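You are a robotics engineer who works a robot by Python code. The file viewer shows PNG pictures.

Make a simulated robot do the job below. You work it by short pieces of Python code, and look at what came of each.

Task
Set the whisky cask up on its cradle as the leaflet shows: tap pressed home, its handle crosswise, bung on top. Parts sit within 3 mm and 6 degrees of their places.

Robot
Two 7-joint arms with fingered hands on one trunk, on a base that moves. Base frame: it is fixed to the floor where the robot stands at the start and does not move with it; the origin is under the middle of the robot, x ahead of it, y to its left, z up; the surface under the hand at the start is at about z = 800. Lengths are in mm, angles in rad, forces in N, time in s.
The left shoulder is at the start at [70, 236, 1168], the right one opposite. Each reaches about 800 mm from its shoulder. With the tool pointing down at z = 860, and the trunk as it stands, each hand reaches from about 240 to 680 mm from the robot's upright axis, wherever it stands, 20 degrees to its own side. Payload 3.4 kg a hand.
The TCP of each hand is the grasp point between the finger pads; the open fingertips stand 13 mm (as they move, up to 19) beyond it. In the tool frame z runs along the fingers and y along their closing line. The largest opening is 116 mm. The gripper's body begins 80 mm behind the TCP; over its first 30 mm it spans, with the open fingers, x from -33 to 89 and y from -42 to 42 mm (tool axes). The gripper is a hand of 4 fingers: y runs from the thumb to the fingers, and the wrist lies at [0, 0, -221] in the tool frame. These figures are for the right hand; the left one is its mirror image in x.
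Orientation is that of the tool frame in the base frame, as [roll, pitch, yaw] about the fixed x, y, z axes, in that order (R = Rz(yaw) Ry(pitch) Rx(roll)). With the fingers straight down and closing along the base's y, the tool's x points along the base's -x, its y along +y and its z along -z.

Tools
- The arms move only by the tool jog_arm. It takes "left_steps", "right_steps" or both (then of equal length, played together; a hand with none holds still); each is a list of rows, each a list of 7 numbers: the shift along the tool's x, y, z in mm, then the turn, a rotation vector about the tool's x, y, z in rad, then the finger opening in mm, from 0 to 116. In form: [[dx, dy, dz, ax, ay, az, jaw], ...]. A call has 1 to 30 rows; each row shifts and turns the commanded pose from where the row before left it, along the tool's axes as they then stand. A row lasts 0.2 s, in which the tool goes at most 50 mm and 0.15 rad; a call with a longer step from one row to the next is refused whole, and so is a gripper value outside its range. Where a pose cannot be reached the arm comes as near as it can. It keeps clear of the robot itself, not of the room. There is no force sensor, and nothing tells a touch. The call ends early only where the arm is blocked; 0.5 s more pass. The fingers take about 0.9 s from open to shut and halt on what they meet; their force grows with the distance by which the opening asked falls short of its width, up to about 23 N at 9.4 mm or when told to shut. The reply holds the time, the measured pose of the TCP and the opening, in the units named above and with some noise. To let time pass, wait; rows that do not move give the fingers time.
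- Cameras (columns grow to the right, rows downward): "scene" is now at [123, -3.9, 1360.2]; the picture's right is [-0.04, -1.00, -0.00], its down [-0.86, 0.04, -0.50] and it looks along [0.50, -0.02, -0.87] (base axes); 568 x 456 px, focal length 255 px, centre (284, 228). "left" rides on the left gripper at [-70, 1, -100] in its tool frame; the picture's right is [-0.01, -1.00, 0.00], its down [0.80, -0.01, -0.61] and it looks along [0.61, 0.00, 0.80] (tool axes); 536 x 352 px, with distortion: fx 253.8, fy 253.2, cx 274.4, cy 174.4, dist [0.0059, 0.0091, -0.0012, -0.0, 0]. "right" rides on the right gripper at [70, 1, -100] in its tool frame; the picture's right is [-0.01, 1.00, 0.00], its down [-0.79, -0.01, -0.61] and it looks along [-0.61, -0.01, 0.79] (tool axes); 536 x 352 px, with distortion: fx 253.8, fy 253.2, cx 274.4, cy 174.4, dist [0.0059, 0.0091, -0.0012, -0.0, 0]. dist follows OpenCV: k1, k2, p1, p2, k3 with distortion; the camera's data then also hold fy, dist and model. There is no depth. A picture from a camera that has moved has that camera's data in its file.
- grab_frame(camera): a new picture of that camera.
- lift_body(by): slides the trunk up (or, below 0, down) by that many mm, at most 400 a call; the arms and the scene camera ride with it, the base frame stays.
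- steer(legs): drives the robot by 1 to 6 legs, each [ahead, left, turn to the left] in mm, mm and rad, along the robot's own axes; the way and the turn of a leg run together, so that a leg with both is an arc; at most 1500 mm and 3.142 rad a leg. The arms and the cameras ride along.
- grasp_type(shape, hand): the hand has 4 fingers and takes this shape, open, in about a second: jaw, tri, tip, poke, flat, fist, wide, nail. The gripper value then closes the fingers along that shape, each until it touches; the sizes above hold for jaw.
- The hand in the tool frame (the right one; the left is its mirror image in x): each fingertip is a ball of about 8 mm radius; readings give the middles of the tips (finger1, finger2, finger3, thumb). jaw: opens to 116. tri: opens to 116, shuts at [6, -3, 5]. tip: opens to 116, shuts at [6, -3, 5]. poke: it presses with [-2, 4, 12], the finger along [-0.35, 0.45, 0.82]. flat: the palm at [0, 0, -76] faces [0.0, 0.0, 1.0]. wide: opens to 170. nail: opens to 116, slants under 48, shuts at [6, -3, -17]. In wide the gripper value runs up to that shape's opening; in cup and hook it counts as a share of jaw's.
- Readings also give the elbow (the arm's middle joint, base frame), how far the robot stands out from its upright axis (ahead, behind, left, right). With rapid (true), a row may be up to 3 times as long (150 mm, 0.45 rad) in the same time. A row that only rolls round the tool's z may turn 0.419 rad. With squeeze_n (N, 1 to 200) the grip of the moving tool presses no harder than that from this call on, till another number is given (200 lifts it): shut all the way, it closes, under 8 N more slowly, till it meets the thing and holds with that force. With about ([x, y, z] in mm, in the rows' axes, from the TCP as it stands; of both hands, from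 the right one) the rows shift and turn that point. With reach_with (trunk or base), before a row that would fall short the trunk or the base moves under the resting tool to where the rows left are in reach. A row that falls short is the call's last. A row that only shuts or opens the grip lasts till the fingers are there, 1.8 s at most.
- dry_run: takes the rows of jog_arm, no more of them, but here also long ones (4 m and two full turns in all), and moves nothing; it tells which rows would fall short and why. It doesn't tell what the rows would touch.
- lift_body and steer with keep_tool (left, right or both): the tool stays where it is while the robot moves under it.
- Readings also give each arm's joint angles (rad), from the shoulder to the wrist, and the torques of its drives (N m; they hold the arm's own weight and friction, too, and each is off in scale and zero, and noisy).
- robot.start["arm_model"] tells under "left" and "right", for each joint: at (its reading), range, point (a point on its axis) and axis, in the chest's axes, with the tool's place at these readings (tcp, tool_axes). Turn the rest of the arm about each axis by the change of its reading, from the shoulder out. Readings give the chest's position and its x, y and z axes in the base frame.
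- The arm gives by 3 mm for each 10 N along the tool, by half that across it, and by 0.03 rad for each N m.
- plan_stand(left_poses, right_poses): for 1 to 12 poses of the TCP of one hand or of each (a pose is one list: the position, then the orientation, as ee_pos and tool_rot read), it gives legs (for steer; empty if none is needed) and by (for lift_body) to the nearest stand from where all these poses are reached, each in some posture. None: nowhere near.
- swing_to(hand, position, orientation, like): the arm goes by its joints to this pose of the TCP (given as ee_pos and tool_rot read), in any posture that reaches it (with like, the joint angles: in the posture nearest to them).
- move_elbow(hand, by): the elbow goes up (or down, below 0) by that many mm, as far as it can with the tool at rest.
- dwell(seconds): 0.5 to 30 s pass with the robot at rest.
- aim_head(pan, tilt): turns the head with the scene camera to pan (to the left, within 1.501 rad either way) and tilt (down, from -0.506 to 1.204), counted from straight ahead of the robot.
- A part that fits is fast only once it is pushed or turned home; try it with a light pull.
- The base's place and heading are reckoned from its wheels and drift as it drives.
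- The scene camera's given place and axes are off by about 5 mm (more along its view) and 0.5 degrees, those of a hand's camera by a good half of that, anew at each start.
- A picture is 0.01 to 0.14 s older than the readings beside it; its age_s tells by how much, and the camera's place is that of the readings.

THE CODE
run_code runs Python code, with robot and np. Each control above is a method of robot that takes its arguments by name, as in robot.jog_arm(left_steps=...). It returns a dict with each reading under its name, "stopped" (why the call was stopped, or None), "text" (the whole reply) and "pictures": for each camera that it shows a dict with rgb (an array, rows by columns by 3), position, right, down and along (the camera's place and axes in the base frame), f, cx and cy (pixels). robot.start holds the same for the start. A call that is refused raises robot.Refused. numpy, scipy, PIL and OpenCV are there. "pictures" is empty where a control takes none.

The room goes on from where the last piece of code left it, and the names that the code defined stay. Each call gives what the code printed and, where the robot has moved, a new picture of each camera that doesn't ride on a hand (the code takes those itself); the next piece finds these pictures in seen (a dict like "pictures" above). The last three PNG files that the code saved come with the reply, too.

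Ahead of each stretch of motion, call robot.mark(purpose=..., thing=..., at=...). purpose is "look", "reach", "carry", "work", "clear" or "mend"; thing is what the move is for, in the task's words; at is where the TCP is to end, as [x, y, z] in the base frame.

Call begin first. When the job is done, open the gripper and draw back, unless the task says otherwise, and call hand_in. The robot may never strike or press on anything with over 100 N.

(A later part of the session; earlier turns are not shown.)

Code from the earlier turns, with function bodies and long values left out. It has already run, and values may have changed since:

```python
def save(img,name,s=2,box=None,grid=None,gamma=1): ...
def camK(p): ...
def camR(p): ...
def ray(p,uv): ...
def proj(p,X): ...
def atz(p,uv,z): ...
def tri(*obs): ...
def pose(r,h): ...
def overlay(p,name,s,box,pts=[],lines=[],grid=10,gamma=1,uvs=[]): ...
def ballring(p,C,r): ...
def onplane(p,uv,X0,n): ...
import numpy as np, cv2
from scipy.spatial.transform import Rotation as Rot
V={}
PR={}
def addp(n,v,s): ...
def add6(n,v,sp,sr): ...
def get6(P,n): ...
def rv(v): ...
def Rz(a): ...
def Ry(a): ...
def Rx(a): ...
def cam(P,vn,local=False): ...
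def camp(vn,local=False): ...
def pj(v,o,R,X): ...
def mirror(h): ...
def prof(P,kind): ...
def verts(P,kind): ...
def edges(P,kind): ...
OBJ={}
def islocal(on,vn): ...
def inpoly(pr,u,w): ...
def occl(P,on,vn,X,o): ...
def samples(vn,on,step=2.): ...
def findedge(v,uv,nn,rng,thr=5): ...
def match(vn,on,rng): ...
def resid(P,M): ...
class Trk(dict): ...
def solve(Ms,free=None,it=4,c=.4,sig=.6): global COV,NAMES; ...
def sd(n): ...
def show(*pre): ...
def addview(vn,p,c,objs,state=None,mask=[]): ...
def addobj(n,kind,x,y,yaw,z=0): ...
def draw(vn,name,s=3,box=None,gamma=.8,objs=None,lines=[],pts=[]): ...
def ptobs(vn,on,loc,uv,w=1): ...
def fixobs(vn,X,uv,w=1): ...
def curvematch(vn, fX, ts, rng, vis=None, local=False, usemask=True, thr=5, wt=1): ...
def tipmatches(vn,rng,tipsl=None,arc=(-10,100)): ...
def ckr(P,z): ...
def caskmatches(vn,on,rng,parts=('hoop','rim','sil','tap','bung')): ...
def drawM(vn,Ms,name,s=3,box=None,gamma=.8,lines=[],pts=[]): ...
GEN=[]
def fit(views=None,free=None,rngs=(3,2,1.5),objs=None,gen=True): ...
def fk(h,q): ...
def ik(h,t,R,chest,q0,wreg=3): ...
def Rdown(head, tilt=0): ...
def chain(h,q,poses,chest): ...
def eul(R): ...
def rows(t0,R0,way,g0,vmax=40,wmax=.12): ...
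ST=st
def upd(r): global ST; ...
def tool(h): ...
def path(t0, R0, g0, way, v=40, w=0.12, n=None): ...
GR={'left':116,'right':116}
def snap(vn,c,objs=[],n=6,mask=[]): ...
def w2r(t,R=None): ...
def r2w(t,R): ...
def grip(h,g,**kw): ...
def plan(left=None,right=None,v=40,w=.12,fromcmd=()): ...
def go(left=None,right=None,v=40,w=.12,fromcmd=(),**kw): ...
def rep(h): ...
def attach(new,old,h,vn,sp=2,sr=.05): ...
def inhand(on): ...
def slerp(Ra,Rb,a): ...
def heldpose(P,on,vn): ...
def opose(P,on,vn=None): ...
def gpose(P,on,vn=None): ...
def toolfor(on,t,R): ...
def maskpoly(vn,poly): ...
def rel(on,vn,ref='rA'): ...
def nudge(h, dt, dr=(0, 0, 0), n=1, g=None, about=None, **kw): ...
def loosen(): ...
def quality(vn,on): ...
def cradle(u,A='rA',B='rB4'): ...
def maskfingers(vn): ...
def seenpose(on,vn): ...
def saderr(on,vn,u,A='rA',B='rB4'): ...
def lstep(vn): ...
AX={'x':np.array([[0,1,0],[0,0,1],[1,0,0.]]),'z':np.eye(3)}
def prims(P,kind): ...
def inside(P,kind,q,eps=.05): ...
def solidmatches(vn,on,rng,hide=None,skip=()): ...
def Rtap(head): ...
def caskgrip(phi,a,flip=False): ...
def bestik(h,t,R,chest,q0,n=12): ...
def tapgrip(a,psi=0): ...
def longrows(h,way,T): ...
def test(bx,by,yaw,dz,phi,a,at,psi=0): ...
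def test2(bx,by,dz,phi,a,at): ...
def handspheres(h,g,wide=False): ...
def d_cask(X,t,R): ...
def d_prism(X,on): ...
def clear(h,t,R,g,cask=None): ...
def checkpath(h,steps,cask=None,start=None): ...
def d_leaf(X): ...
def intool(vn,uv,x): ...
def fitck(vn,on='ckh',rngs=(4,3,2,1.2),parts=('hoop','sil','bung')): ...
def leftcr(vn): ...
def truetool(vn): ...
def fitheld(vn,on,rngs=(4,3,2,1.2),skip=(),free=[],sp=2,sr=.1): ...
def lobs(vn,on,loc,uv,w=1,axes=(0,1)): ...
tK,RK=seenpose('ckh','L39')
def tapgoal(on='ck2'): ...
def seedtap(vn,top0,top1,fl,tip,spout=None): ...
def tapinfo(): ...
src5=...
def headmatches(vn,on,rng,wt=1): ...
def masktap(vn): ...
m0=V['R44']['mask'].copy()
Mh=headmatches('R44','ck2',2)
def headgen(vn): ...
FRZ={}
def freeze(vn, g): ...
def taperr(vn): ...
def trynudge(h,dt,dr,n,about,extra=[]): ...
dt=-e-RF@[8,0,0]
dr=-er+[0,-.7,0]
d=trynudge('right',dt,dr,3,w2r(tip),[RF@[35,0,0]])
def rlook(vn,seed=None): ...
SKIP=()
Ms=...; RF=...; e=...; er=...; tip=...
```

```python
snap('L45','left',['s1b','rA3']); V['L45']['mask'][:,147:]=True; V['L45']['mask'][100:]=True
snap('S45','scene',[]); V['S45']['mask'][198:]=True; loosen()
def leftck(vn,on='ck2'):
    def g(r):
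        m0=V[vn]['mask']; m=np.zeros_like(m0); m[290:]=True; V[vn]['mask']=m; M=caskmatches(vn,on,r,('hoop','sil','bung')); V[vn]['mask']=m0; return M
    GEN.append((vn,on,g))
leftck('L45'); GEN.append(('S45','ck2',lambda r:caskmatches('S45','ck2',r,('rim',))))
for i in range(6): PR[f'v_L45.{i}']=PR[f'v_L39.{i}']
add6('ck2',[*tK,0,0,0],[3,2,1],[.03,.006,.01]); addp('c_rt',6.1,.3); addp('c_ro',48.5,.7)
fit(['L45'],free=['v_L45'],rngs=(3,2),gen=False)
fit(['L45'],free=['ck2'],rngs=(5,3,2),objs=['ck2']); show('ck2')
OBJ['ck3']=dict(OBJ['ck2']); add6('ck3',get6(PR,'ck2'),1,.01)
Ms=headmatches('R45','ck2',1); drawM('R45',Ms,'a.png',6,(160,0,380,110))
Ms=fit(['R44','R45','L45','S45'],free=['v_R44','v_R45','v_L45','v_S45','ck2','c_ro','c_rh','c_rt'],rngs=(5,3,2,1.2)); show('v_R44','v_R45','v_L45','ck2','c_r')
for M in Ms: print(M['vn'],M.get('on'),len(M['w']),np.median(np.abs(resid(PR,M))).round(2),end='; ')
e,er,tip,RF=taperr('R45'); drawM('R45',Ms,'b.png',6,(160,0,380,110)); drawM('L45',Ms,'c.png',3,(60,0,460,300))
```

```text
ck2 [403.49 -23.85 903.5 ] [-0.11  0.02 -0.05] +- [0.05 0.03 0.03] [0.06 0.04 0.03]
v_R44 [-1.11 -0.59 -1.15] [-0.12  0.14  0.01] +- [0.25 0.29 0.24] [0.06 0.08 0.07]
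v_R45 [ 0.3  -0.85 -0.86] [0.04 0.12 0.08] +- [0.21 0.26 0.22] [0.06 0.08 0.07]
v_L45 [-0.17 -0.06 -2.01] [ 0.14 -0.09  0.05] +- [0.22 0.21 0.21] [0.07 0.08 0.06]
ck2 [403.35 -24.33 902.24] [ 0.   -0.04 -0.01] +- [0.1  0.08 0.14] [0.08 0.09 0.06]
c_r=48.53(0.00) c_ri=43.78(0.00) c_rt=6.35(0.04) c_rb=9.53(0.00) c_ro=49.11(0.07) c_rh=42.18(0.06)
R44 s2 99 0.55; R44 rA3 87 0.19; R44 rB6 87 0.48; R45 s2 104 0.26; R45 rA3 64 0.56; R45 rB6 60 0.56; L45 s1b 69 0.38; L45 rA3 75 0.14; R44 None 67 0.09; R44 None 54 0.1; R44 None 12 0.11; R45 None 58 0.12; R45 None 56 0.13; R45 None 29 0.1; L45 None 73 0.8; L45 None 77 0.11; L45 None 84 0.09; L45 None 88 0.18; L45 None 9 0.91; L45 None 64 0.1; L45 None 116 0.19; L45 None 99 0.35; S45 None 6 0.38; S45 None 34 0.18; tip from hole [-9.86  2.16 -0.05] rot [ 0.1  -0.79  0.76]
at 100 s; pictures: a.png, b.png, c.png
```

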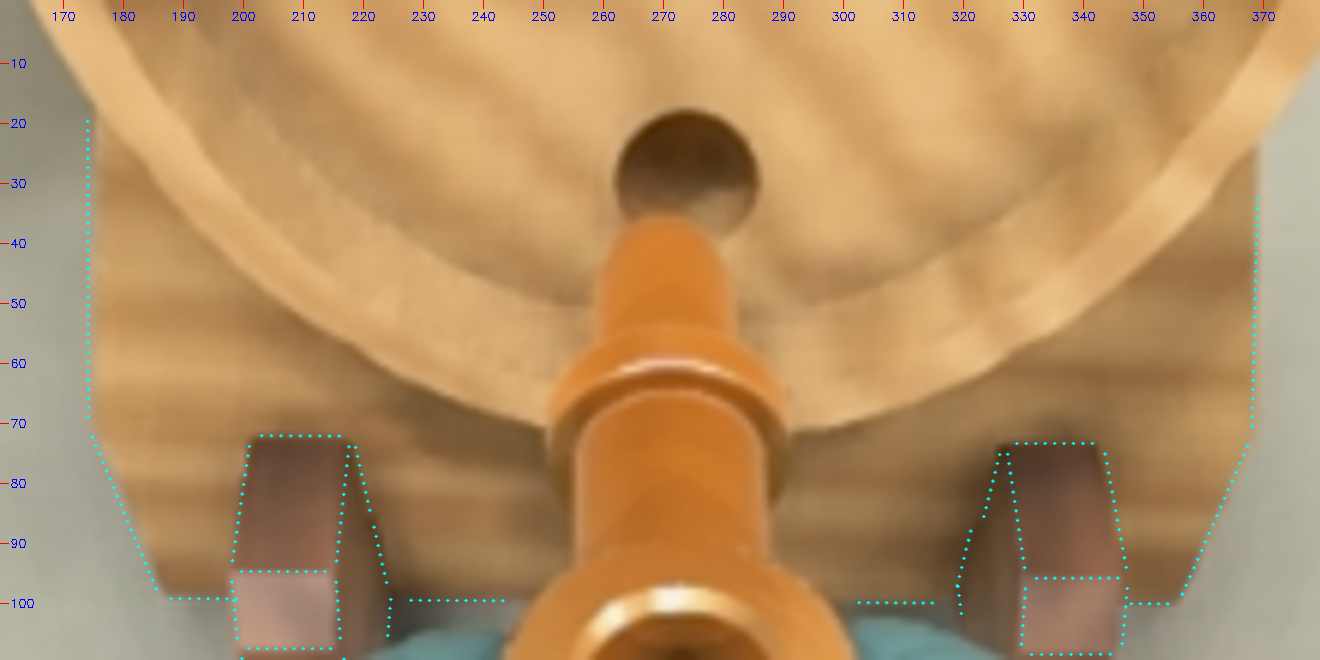

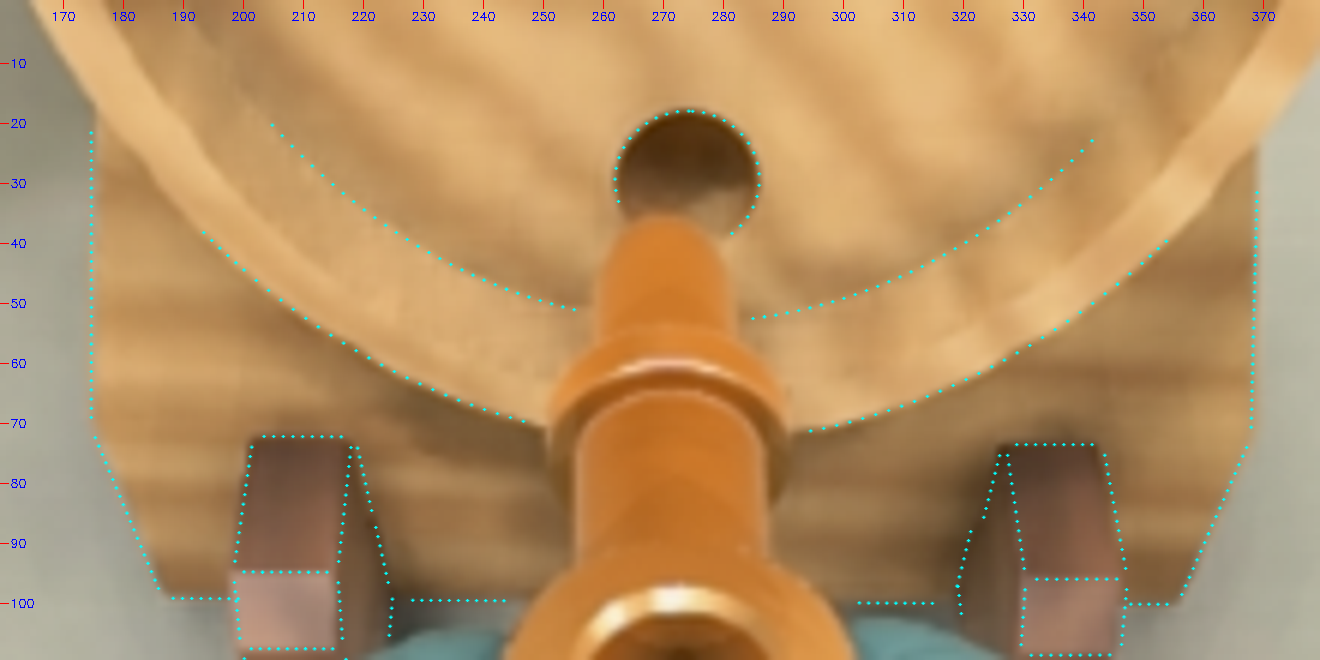

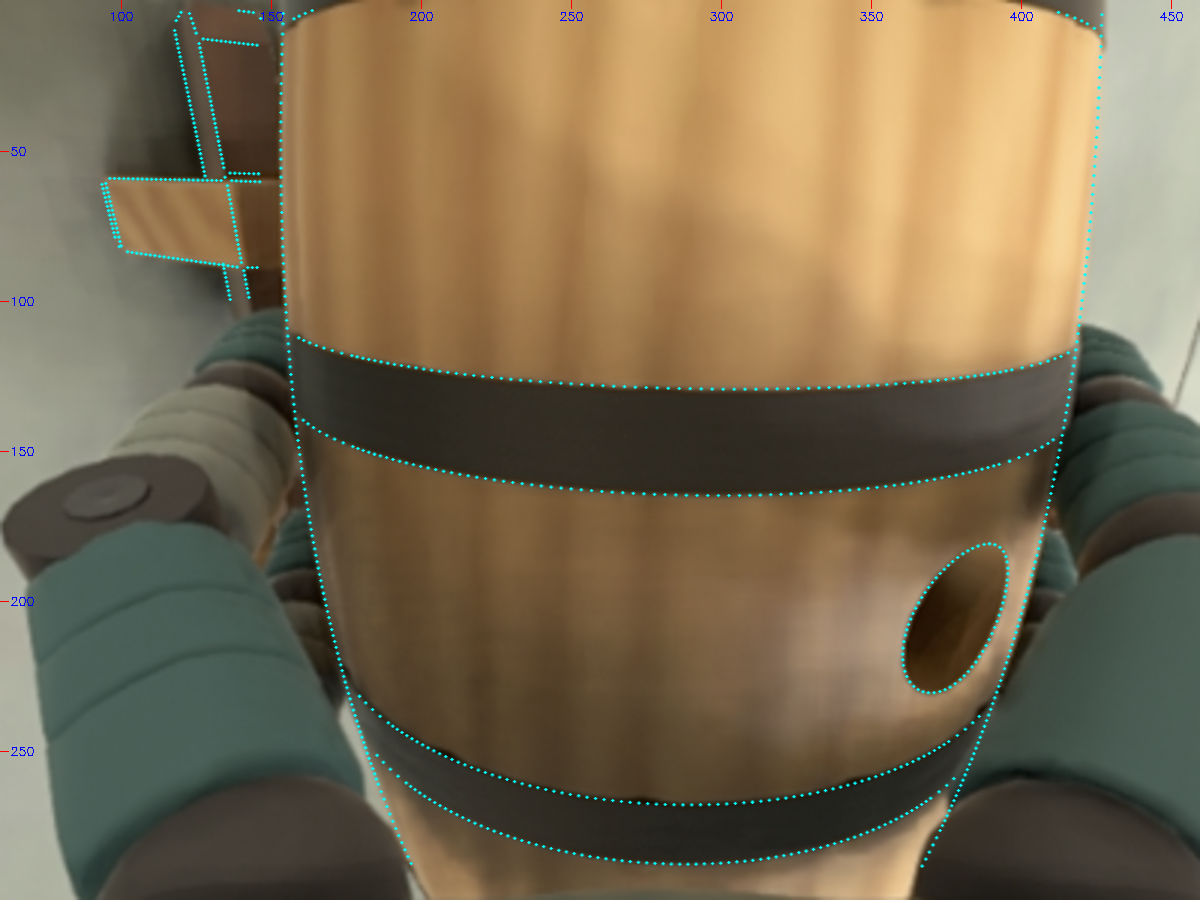

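```python
robot.mark(purpose='work',thing='tap',at=list(toolfor('taph',*tapgoal()[:2])[0]))
nudge('right',RF@[7.3,-2.0,.3],(0,.3,-.4),2,about=w2r(tip))
def rfit(vn):
    Ms=rlook(vn); Ms+=fit([vn],free=['v_'+vn],rngs=(2,1.2)); show('v_'+vn); return Ms
Ms=rfit('R46'); e,er,tip,RF=taperr('R46'); drawM('R46',Ms,'a.png',6,(160,0,380,170)); save(V['R46']['p'],'b.png',10,(220,0,320,90),10,.8)
```

```text
moved [ 8.05 -3.61  1.5 ] [ 0.5  -0.05 -0.45]
  right at [280.64 -16.32 858.81] w 12.4 q [1.58, -0.009, -2.3, 2.037, -2.724, 1.761, 0.869] tau [9.43, -0.05, 4.82, 0.53, -0.43, 0.66, -0.05] t 100.5
taph [17.74  0.24 -1.78] [ 1.06 -2.66  0.99] +- [0.1  0.05 0.23] [0.15 0.13 0.25]
resid 0.2 281
origin [17.74  0.24 -1.78] pitch in tool 27.6 yaw -0.7
v_R46 [-0.38 -0.09 -1.07] [0.08 0.23 0.18] +- [0.19 0.19 0.17] [0.05 0.08 0.07]
tip from hole [-2.81 -0.48  0.97] rot [ 0.24 -0.53  0.13]
at 100 s; pictures: scene, a.png, b.png
```

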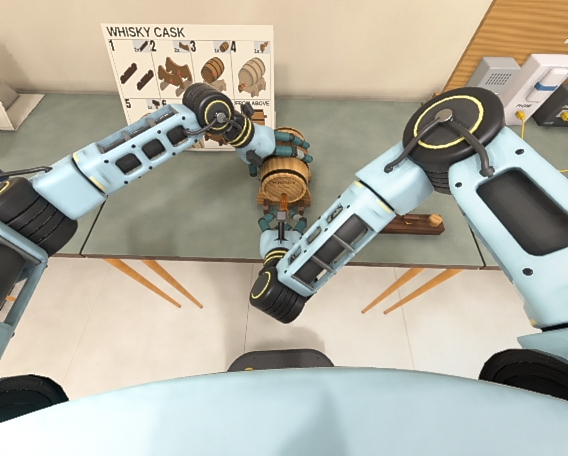

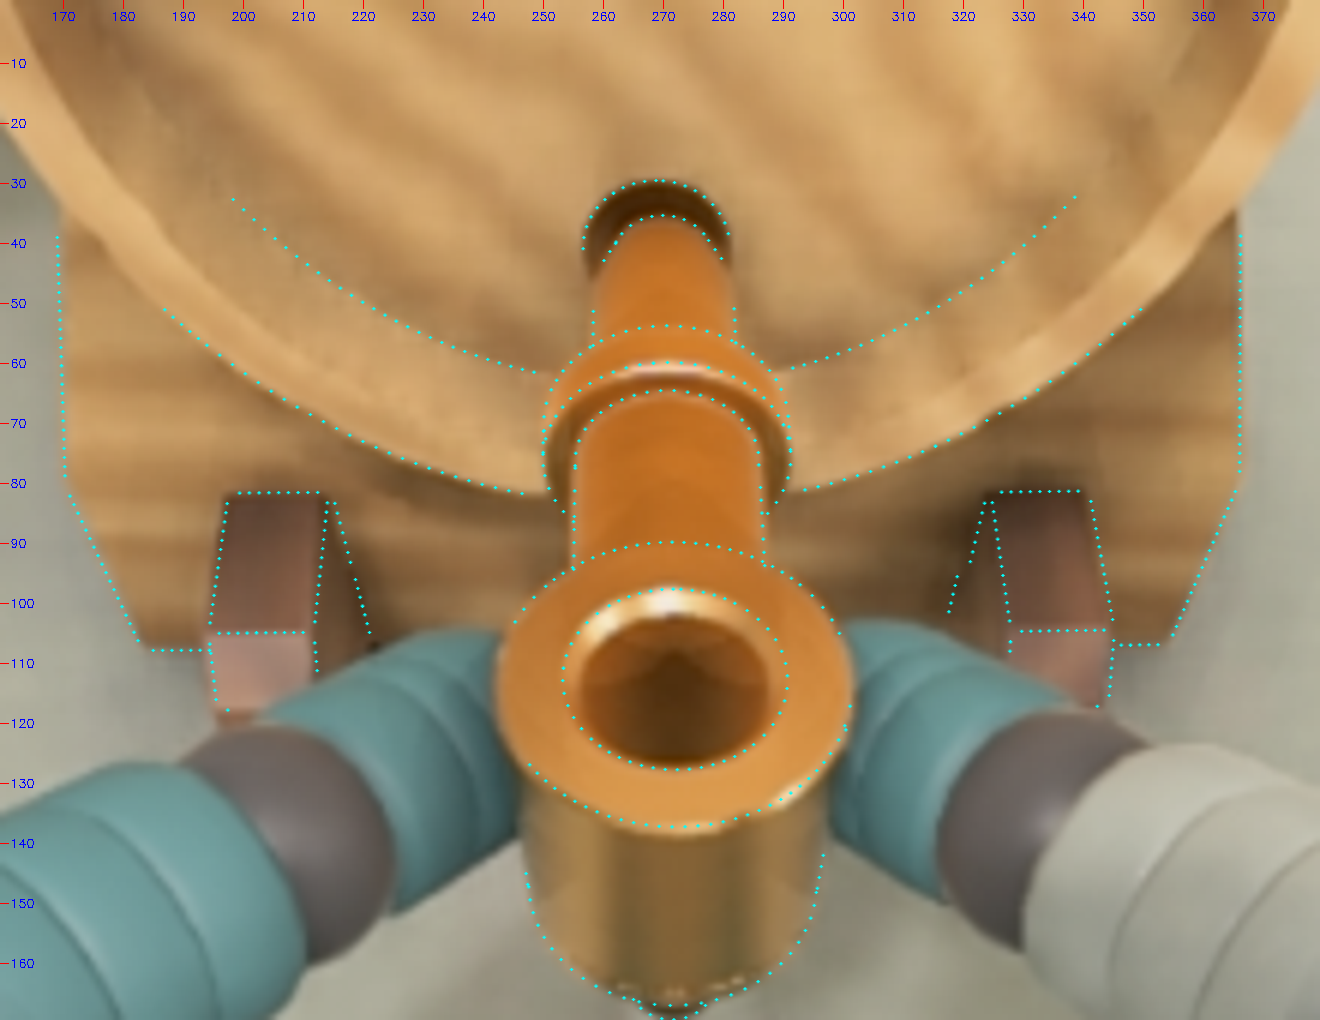

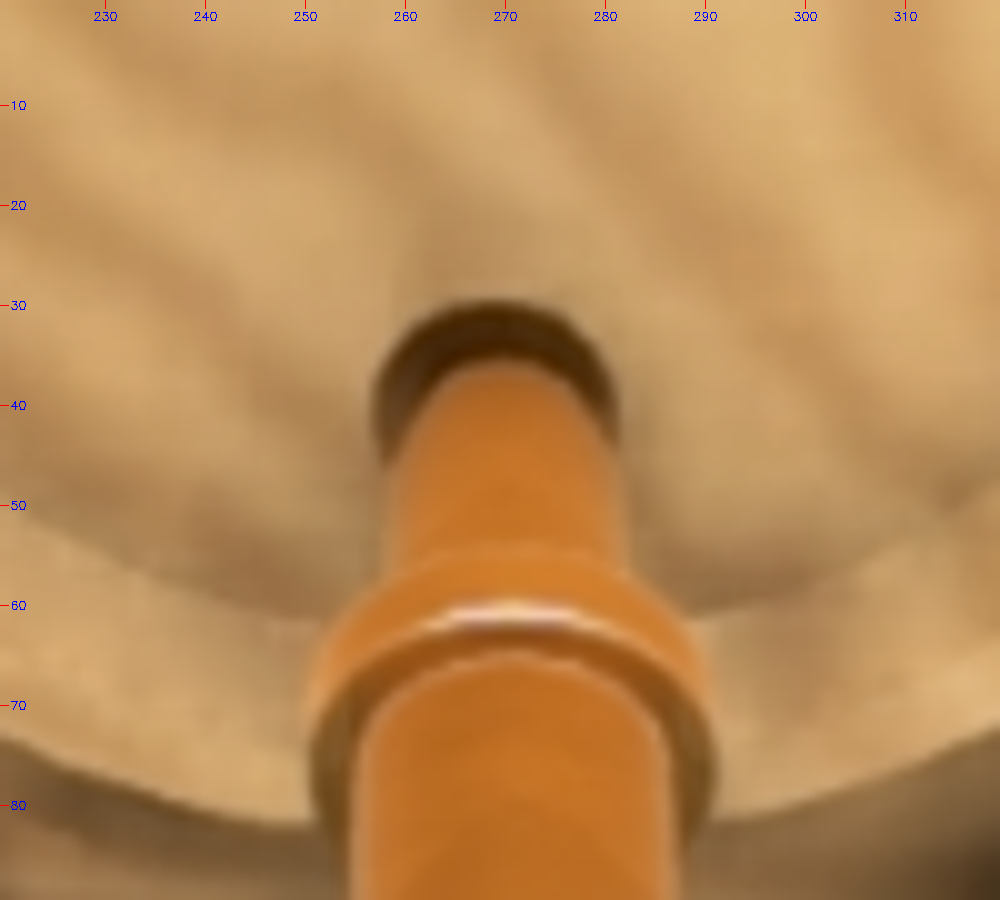

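```python
t,R=tool('right'); a=path(t,R,0,[(t+RF@[2,.4,-.7],R,0)],n=1)+path(t,R,0,[(t+RF@[9,0,0],R,0)],n=3)
upd(robot.jog_arm(right_steps=a)); print(tool('right')[0]-t); rep('right'); rep('left')
SKIP=(5,6)
Ms=rfit('R47'); e,er,tip,RF=taperr('R47'); drawM('R47',Ms,'a.png',6,(160,0,380,180)); save(V['R47']['p'],'b.png',10,(220,10,320,100),10,.8)
```

```text
[ 8.04 -0.02 -3.14]
  right at [288.68 -16.34 855.67] w 11.8 q [1.609, -0.038, -2.332, 2.007, -2.693, 1.712, 0.901] tau [12.59, 2.48, 5.27, -2.5, -1.0, 1.76, -0.13] t 101.6
  left at [411.32 -19.45 907.23] w 110.6 q [1.15, 0.443, -1.237, 1.45, -1.773, 1.047, -0.681] tau [11.02, -1.31, 3.03, 3.44, 0.84, 0.62, 0.02] t 101.6
taph [18.37  0.53 -5.35] [ 1.85 -4.11  2.04] +- [0.22 0.09 0.5 ] [0.33 0.33 0.48]
resid 0.49 144
origin [18.37  0.53 -5.35] pitch in tool 26.2 yaw -0.9
v_R47 [-1.73  0.51 -0.81] [0.2  0.06 0.05] +- [0.18 0.18 0.15] [0.05 0.07 0.06]
tip from hole [ 1.26  0.46 -1.12] rot [1.66 1.01 0.15]
at 102 s; pictures: scene, a.png, b.png
```

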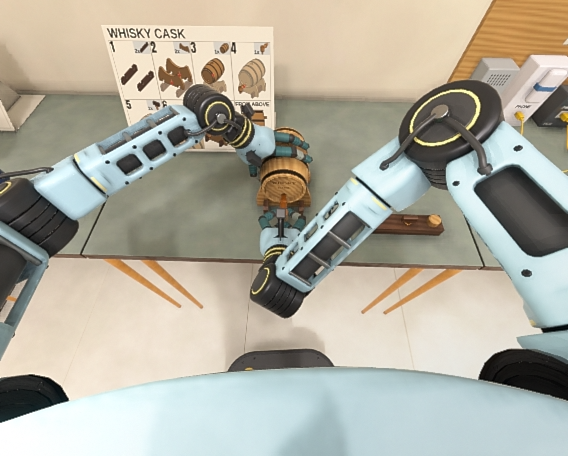

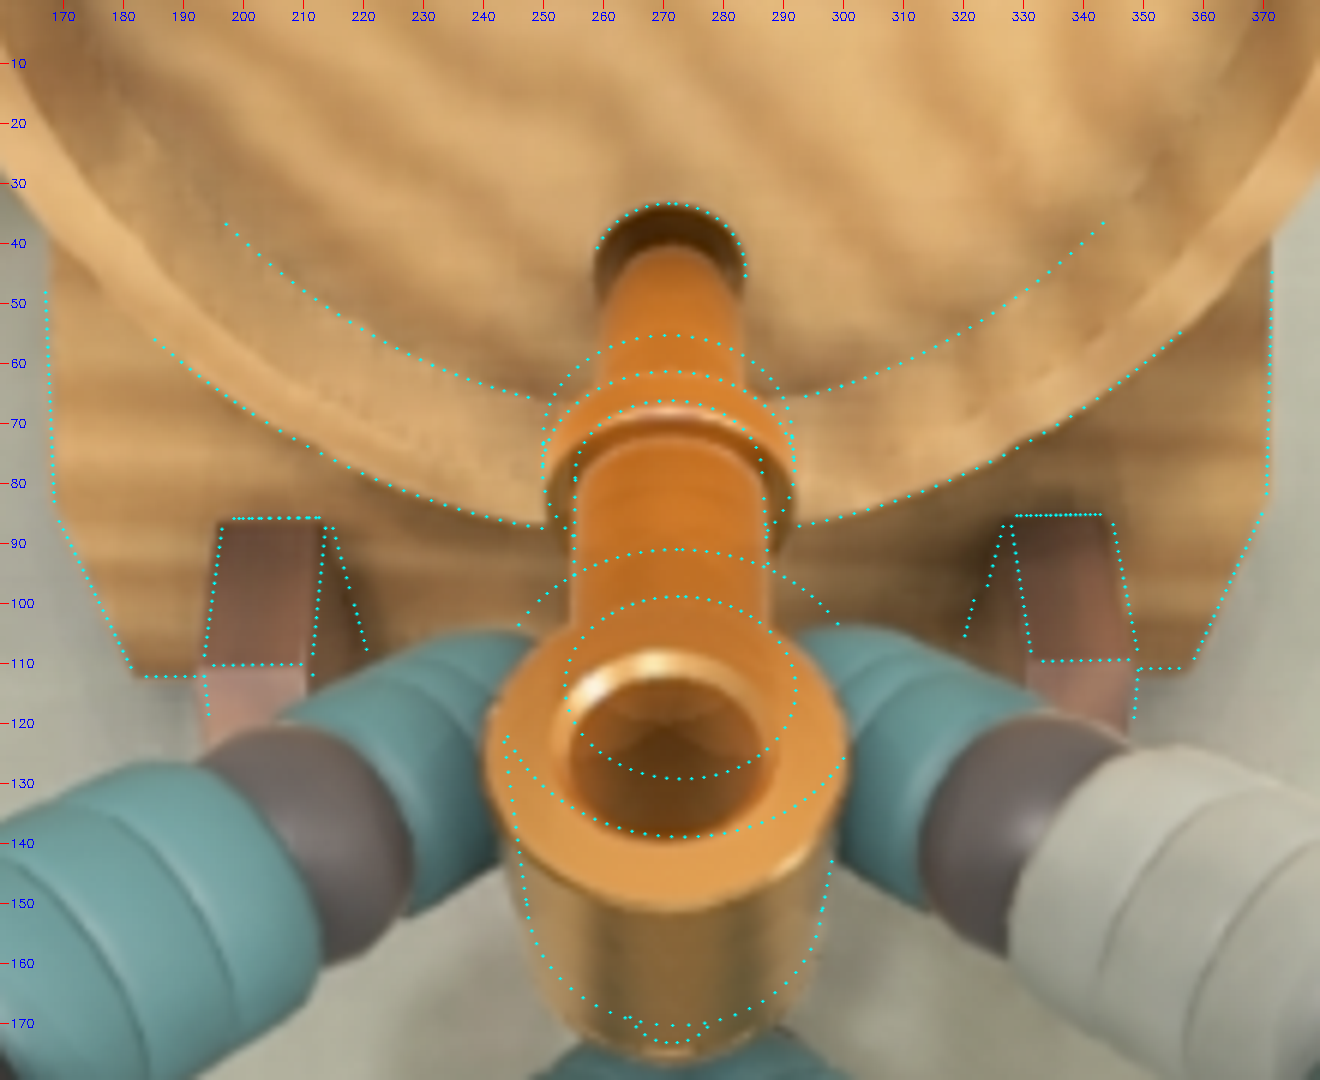

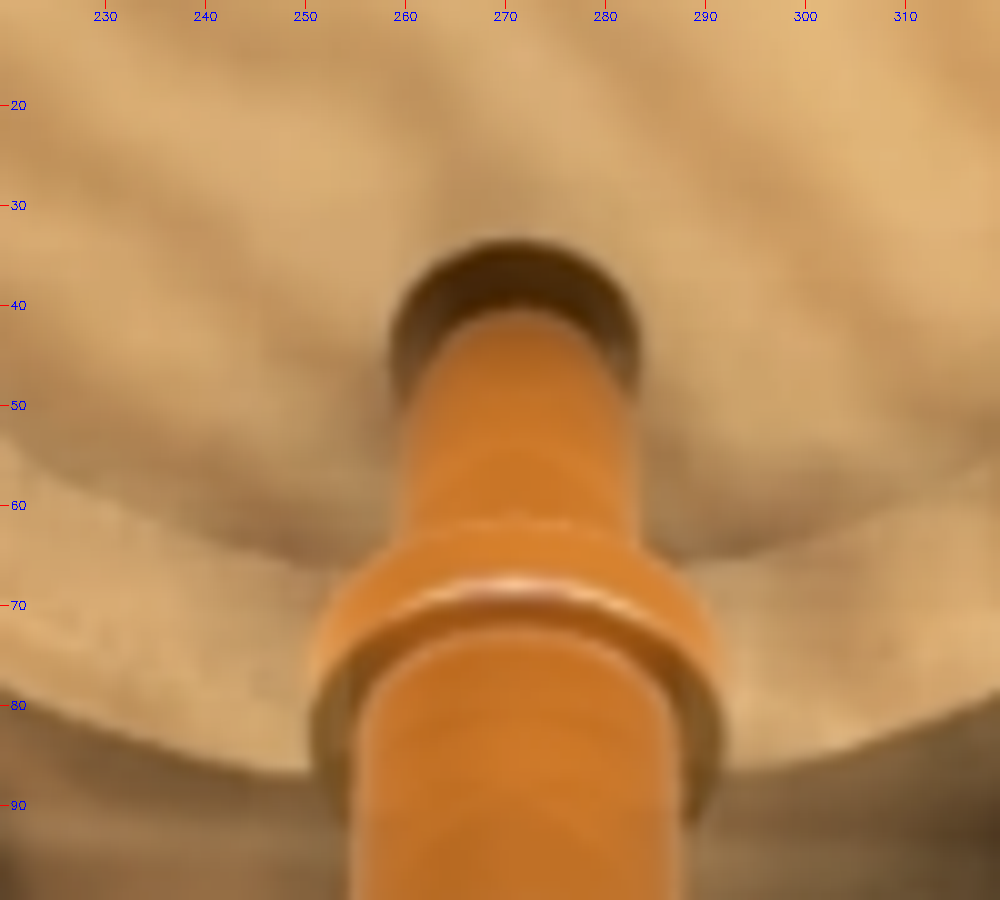

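```python
seedtap('R47',(271,101.3),(271,151.3),(271.3,68),(271.3,40.5))
Ms=fitheld('R47','taph',(2,1.5,1.2),skip=()); tapinfo(); taperr('R47'); print(ST['right_fingertips']); drawM('R47',Ms,'a.png',6,(200,20,340,190))
robot.mark(purpose='mend',thing='tap',at=list(tool('right')[0]+RF@[-4,0,2]))
t,R=tool('right'); a=path(t,R,0,[(t+RF@[-4.5,0,0],R,0)],n=1)+path(t,R,0,[(t+RF@[-2,0,1.2],R,0)],n=1)
upd(robot.jog_arm(right_steps=a)); print(tool('right')[0]-t); rep('right'); rep('left'); print(ST['right_fingertips'])
SKIP=()
Ms=rfit('R48'); e,er,tip,RF=taperr('R48'); drawM('R48',Ms,'b.png',6,(160,0,380,190)); save(V['R48']['p'],'c.png',10,(220,10,320,100),10,.8)
```

```text
taph [14.93  0.05 -5.92] [-0.21 -0.61  0.92] +- [1.86 1.29 1.88] [5.6  5.56 5.34]
resid 0.06 2
origin [14.93  0.05 -5.92] pitch in tool 29.6 yaw 0.4
tip from hole [-0.86 -0.25 -0.66] rot [-0.55 -2.36 -1.09]
[[18.9, 11.7, 2.5], [-18.8, 5.9, 3.7], [-19.8, -3.6, 4.6], [19.0, -13.1, 3.3]]
[-3.76  0.79  1.34]
  right at [284.93 -15.55 857.01] w 11.8 q [1.623, -0.051, -2.334, 2.021, -2.677, 1.721, 0.916] tau [9.49, 0.04, 5.13, 0.3, -0.4, 0.83, -0.01] t 102.5
  left at [408.17 -17.01 906.48] w 110.6 q [1.152, 0.445, -1.237, 1.457, -1.772, 1.051, -0.675] tau [12.19, -0.46, 3.78, 2.19, 0.19, 0.14, 0.01] t 102.5
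[[18.9, 11.7, 2.5], [-18.8, 5.9, 3.7], [-19.8, -3.6, 4.6], [19.0, -13.1, 3.3]]
taph [15.22 -0.19 -5.87] [-0.13  0.89  0.86] +- [0.14 0.07 0.32] [0.15 0.19 0.33]
resid 0.21 279
origin [15.22 -0.19 -5.87] pitch in tool 31.1 yaw 0.3
v_R48 [-0.14 -0.16  0.05] [0.15 0.2  0.12] +- [0.19 0.23 0.18] [0.06 0.08 0.08]
tip from hole [-3.23  0.1   3.25] rot [-0.66 -4.06 -0.92]
at 102 s; pictures: scene, a.png, b.png, c.png
```

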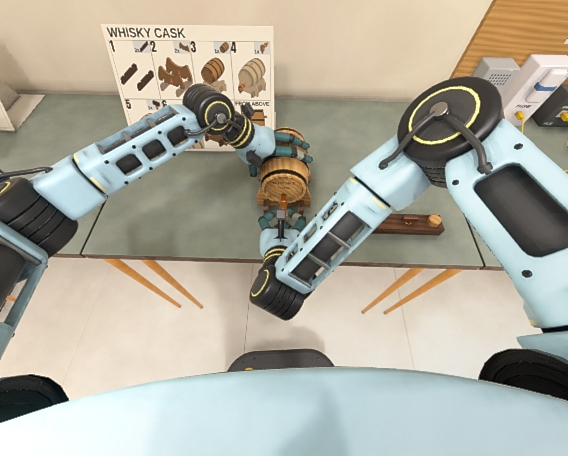

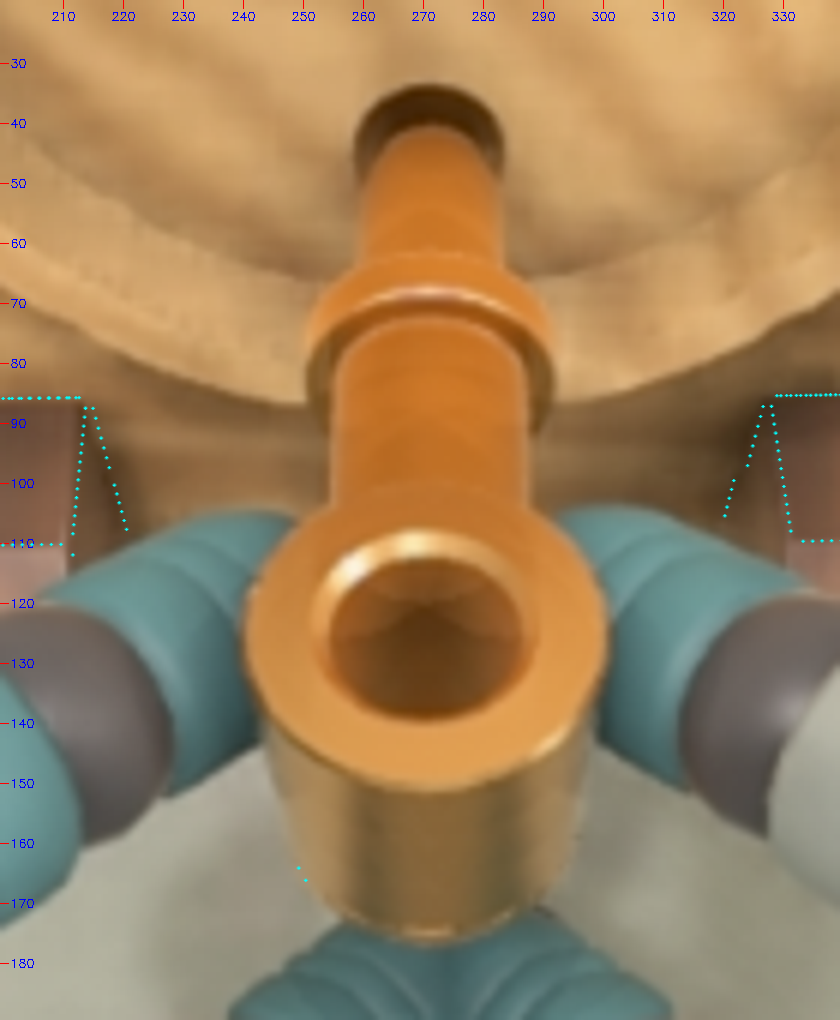

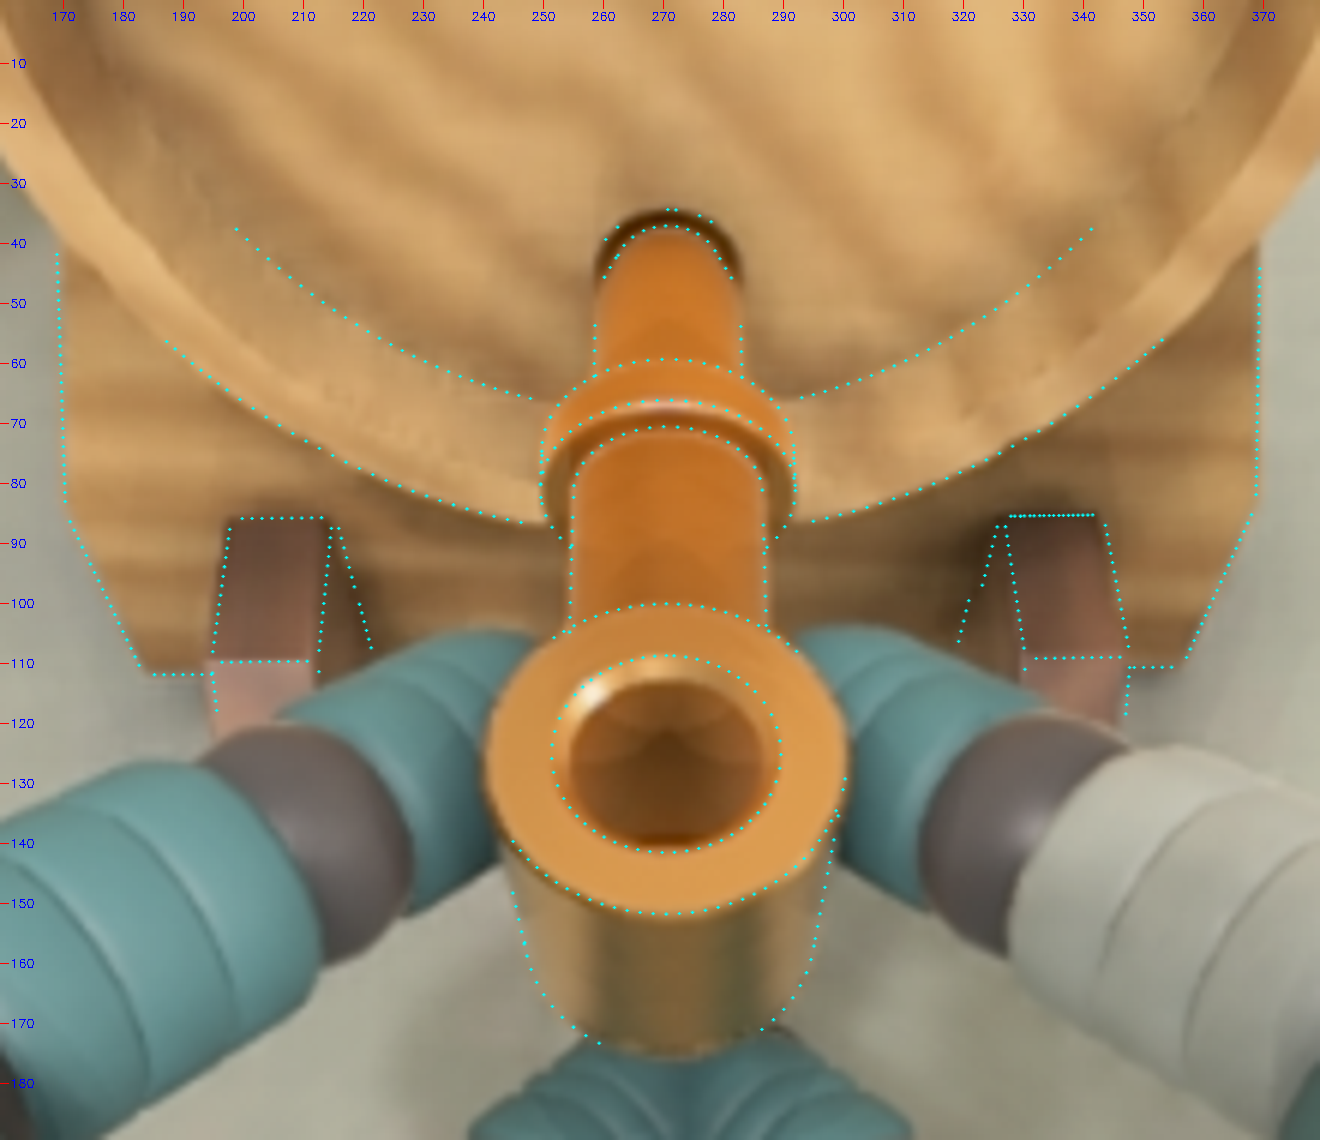

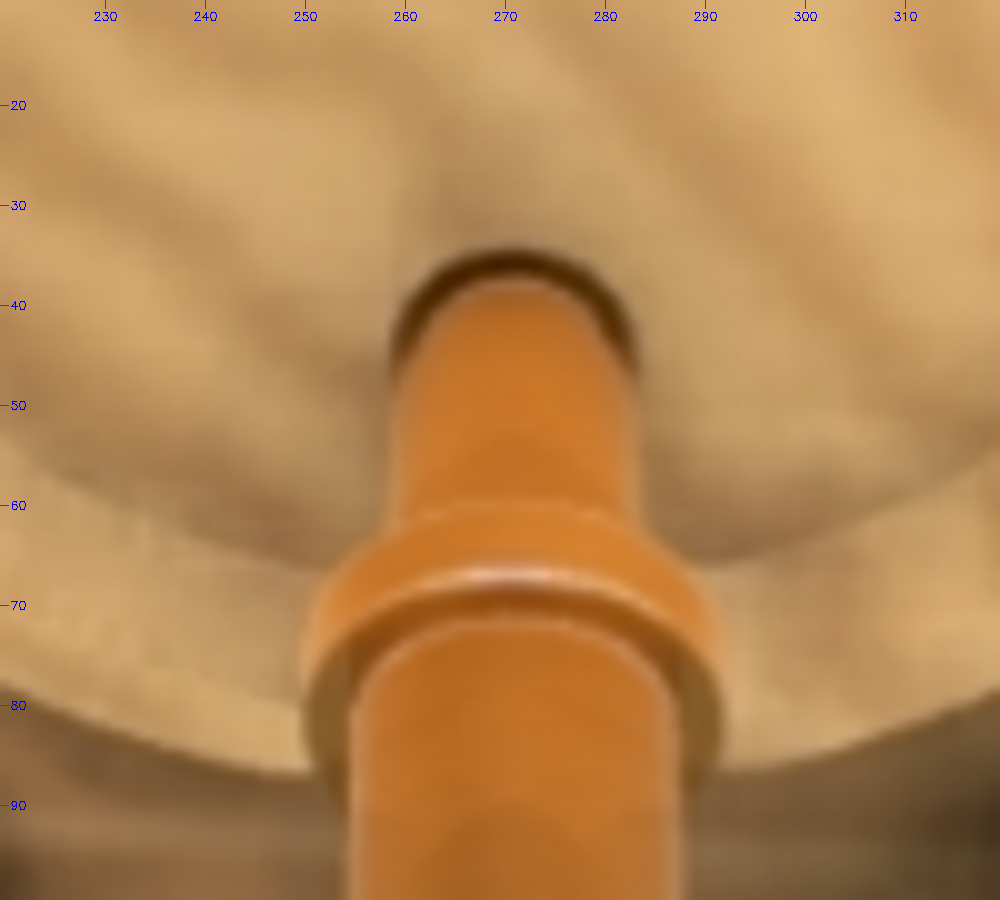

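```python
keep=get6(PR,'taph').copy(); m0=V['R47']['mask'].copy(); V['R47']['mask'][:]=False; maskfingers('R47')
seedtap('R47',(271,101.3),(271,151.3),(271.3,68),(271.3,40.5)); fitheld('R47','taph',(2,1.5,1.2)); tapinfo(); eC,_,_,_=taperr('R47'); V['R47']['mask']=m0
add6('taph',keep,2,.1); e,er,tip,RF=taperr('R48')
aimz=(RF.T@eC)[2]+1.9; print('aim z',aimz)
dt=RF@[.3,0,aimz]-RF@((RF.T@e)*[0,1,1]); dr=-er*[1,.85,1]
print(dt,dr,trynudge('right',dt,dr,2,w2r(tip),[RF@[30,0,0]]))
nudge('right',dt,dr,2,about=w2r(tip))
Ms=rfit('R49'); e,er,tip,RF=taperr('R49'); drawM('R49',Ms,'b.png',6,(160,0,380,190)); save(V['R49']['p'],'c.png',10,(220,10,320,100),10,.8)
```

```text
taph [15.29 -0.16 -5.87] [-0.41 -1.26  0.81] +- [0.14 0.07 0.31] [0.21 0.18 0.39]
resid 0.23 235
origin [15.29 -0.16 -5.87] pitch in tool 29.0 yaw 0.5
tip from hole [-0.63 -0.16 -0.98] rot [-0.7  -1.7  -1.22]
tip from hole [-3.23  0.1   3.25] rot [-0.66 -4.06 -0.92]
aim z 0.9248997835196433
[ 0.31 -0.12 -2.32] [0.66 3.45 0.92] every row is in reach
moved [-0.7  -1.07  0.92] [0.59 3.6  0.76]
  right at [284.23 -16.61 857.93] w 11.7 q [1.653, -0.007, -2.309, 2.056, -2.651, 1.66, 0.887] tau [9.59, 0.83, 5.12, 0.08, -0.44, 0.66, -0.12] t 103.3
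taph [15.31 -0.22 -6.1 ] [-0.19  0.81  0.79] +- [0.14 0.07 0.31] [0.15 0.19 0.34]
resid 0.23 279
origin [15.31 -0.22 -6.1 ] pitch in tool 31.1 yaw 0.3
v_R49 [-0.03 -0.01  0.43] [0.02 0.19 0.23] +- [0.19 0.18 0.15] [0.05 0.07 0.06]
tip from hole [-2.73 -0.22  1.2 ] rot [-0.31 -0.38 -0.07]
at 103 s; pictures: scene, b.png, c.png
```

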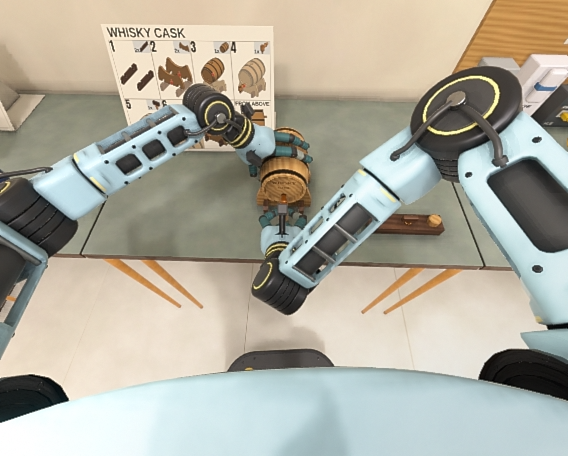

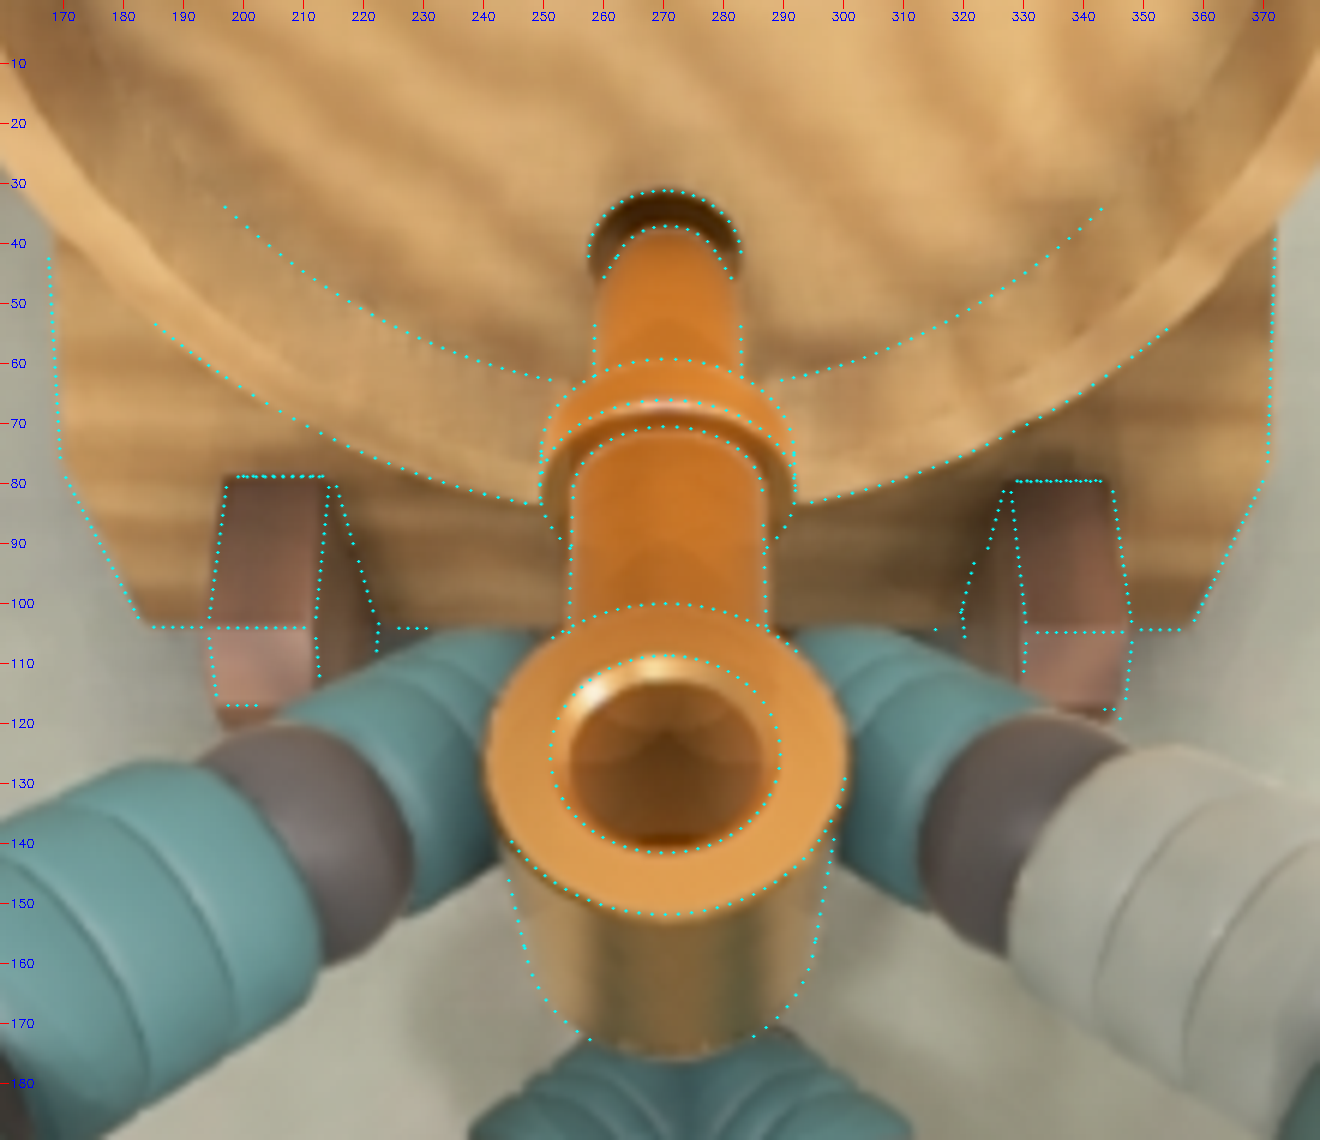

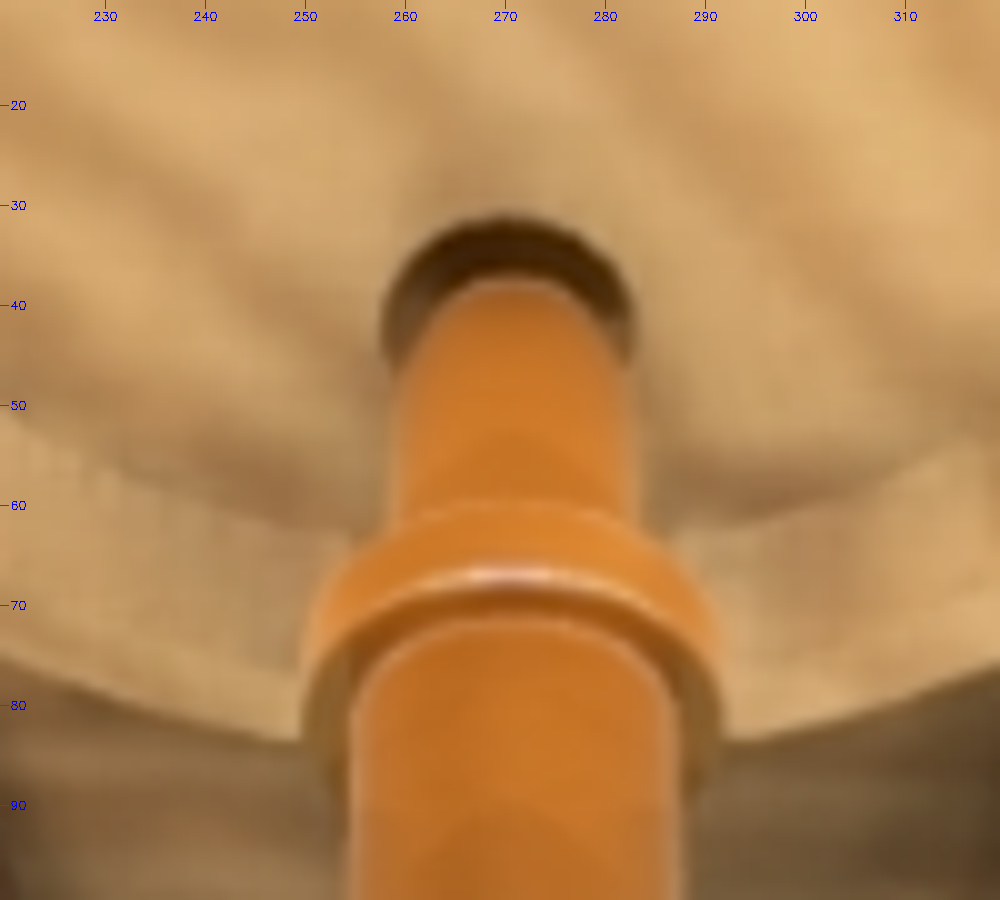

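```python
robot.mark(purpose='work',thing='tap',at=list(toolfor('taph',*tapgoal()[:2])[0]))
nudge('right',RF@[4.3,.2,.1],(0,0,0),2)
SKIP=(6,)
Ms=rfit('R50'); e,er,tip,RF=taperr('R50'); drawM('R50',Ms,'b.png',6,(160,0,380,190)); save(V['R50']['p'],'c.png',10,(220,10,320,100),10,.8)
```

```text
moved [4.93 0.51 1.16] [-0.02 -0.06  0.17]
  right at [289.16 -16.1  859.08] w 11.7 q [1.656, -0.002, -2.311, 2.046, -2.653, 1.646, 0.88] tau [9.63, 1.1, 4.98, -0.34, -0.47, 0.63, -0.1] t 104.2
taph [15.46 -0.13 -6.45] [-0.2   0.62  0.67] +- [0.14 0.07 0.33] [0.15 0.23 0.35]
resid 0.23 258
origin [15.46 -0.13 -6.45] pitch in tool 30.9 yaw 0.2
v_R50 [-0.23 -0.67 -0.68] [0.06 0.28 0.08] +- [0.18 0.24 0.18] [0.06 0.07 0.08]
tip from hole [ 1.61 -0.15  1.23] rot [-0.39 -0.15  0.  ]
at 104 s; pictures: scene, b.png, c.png
```

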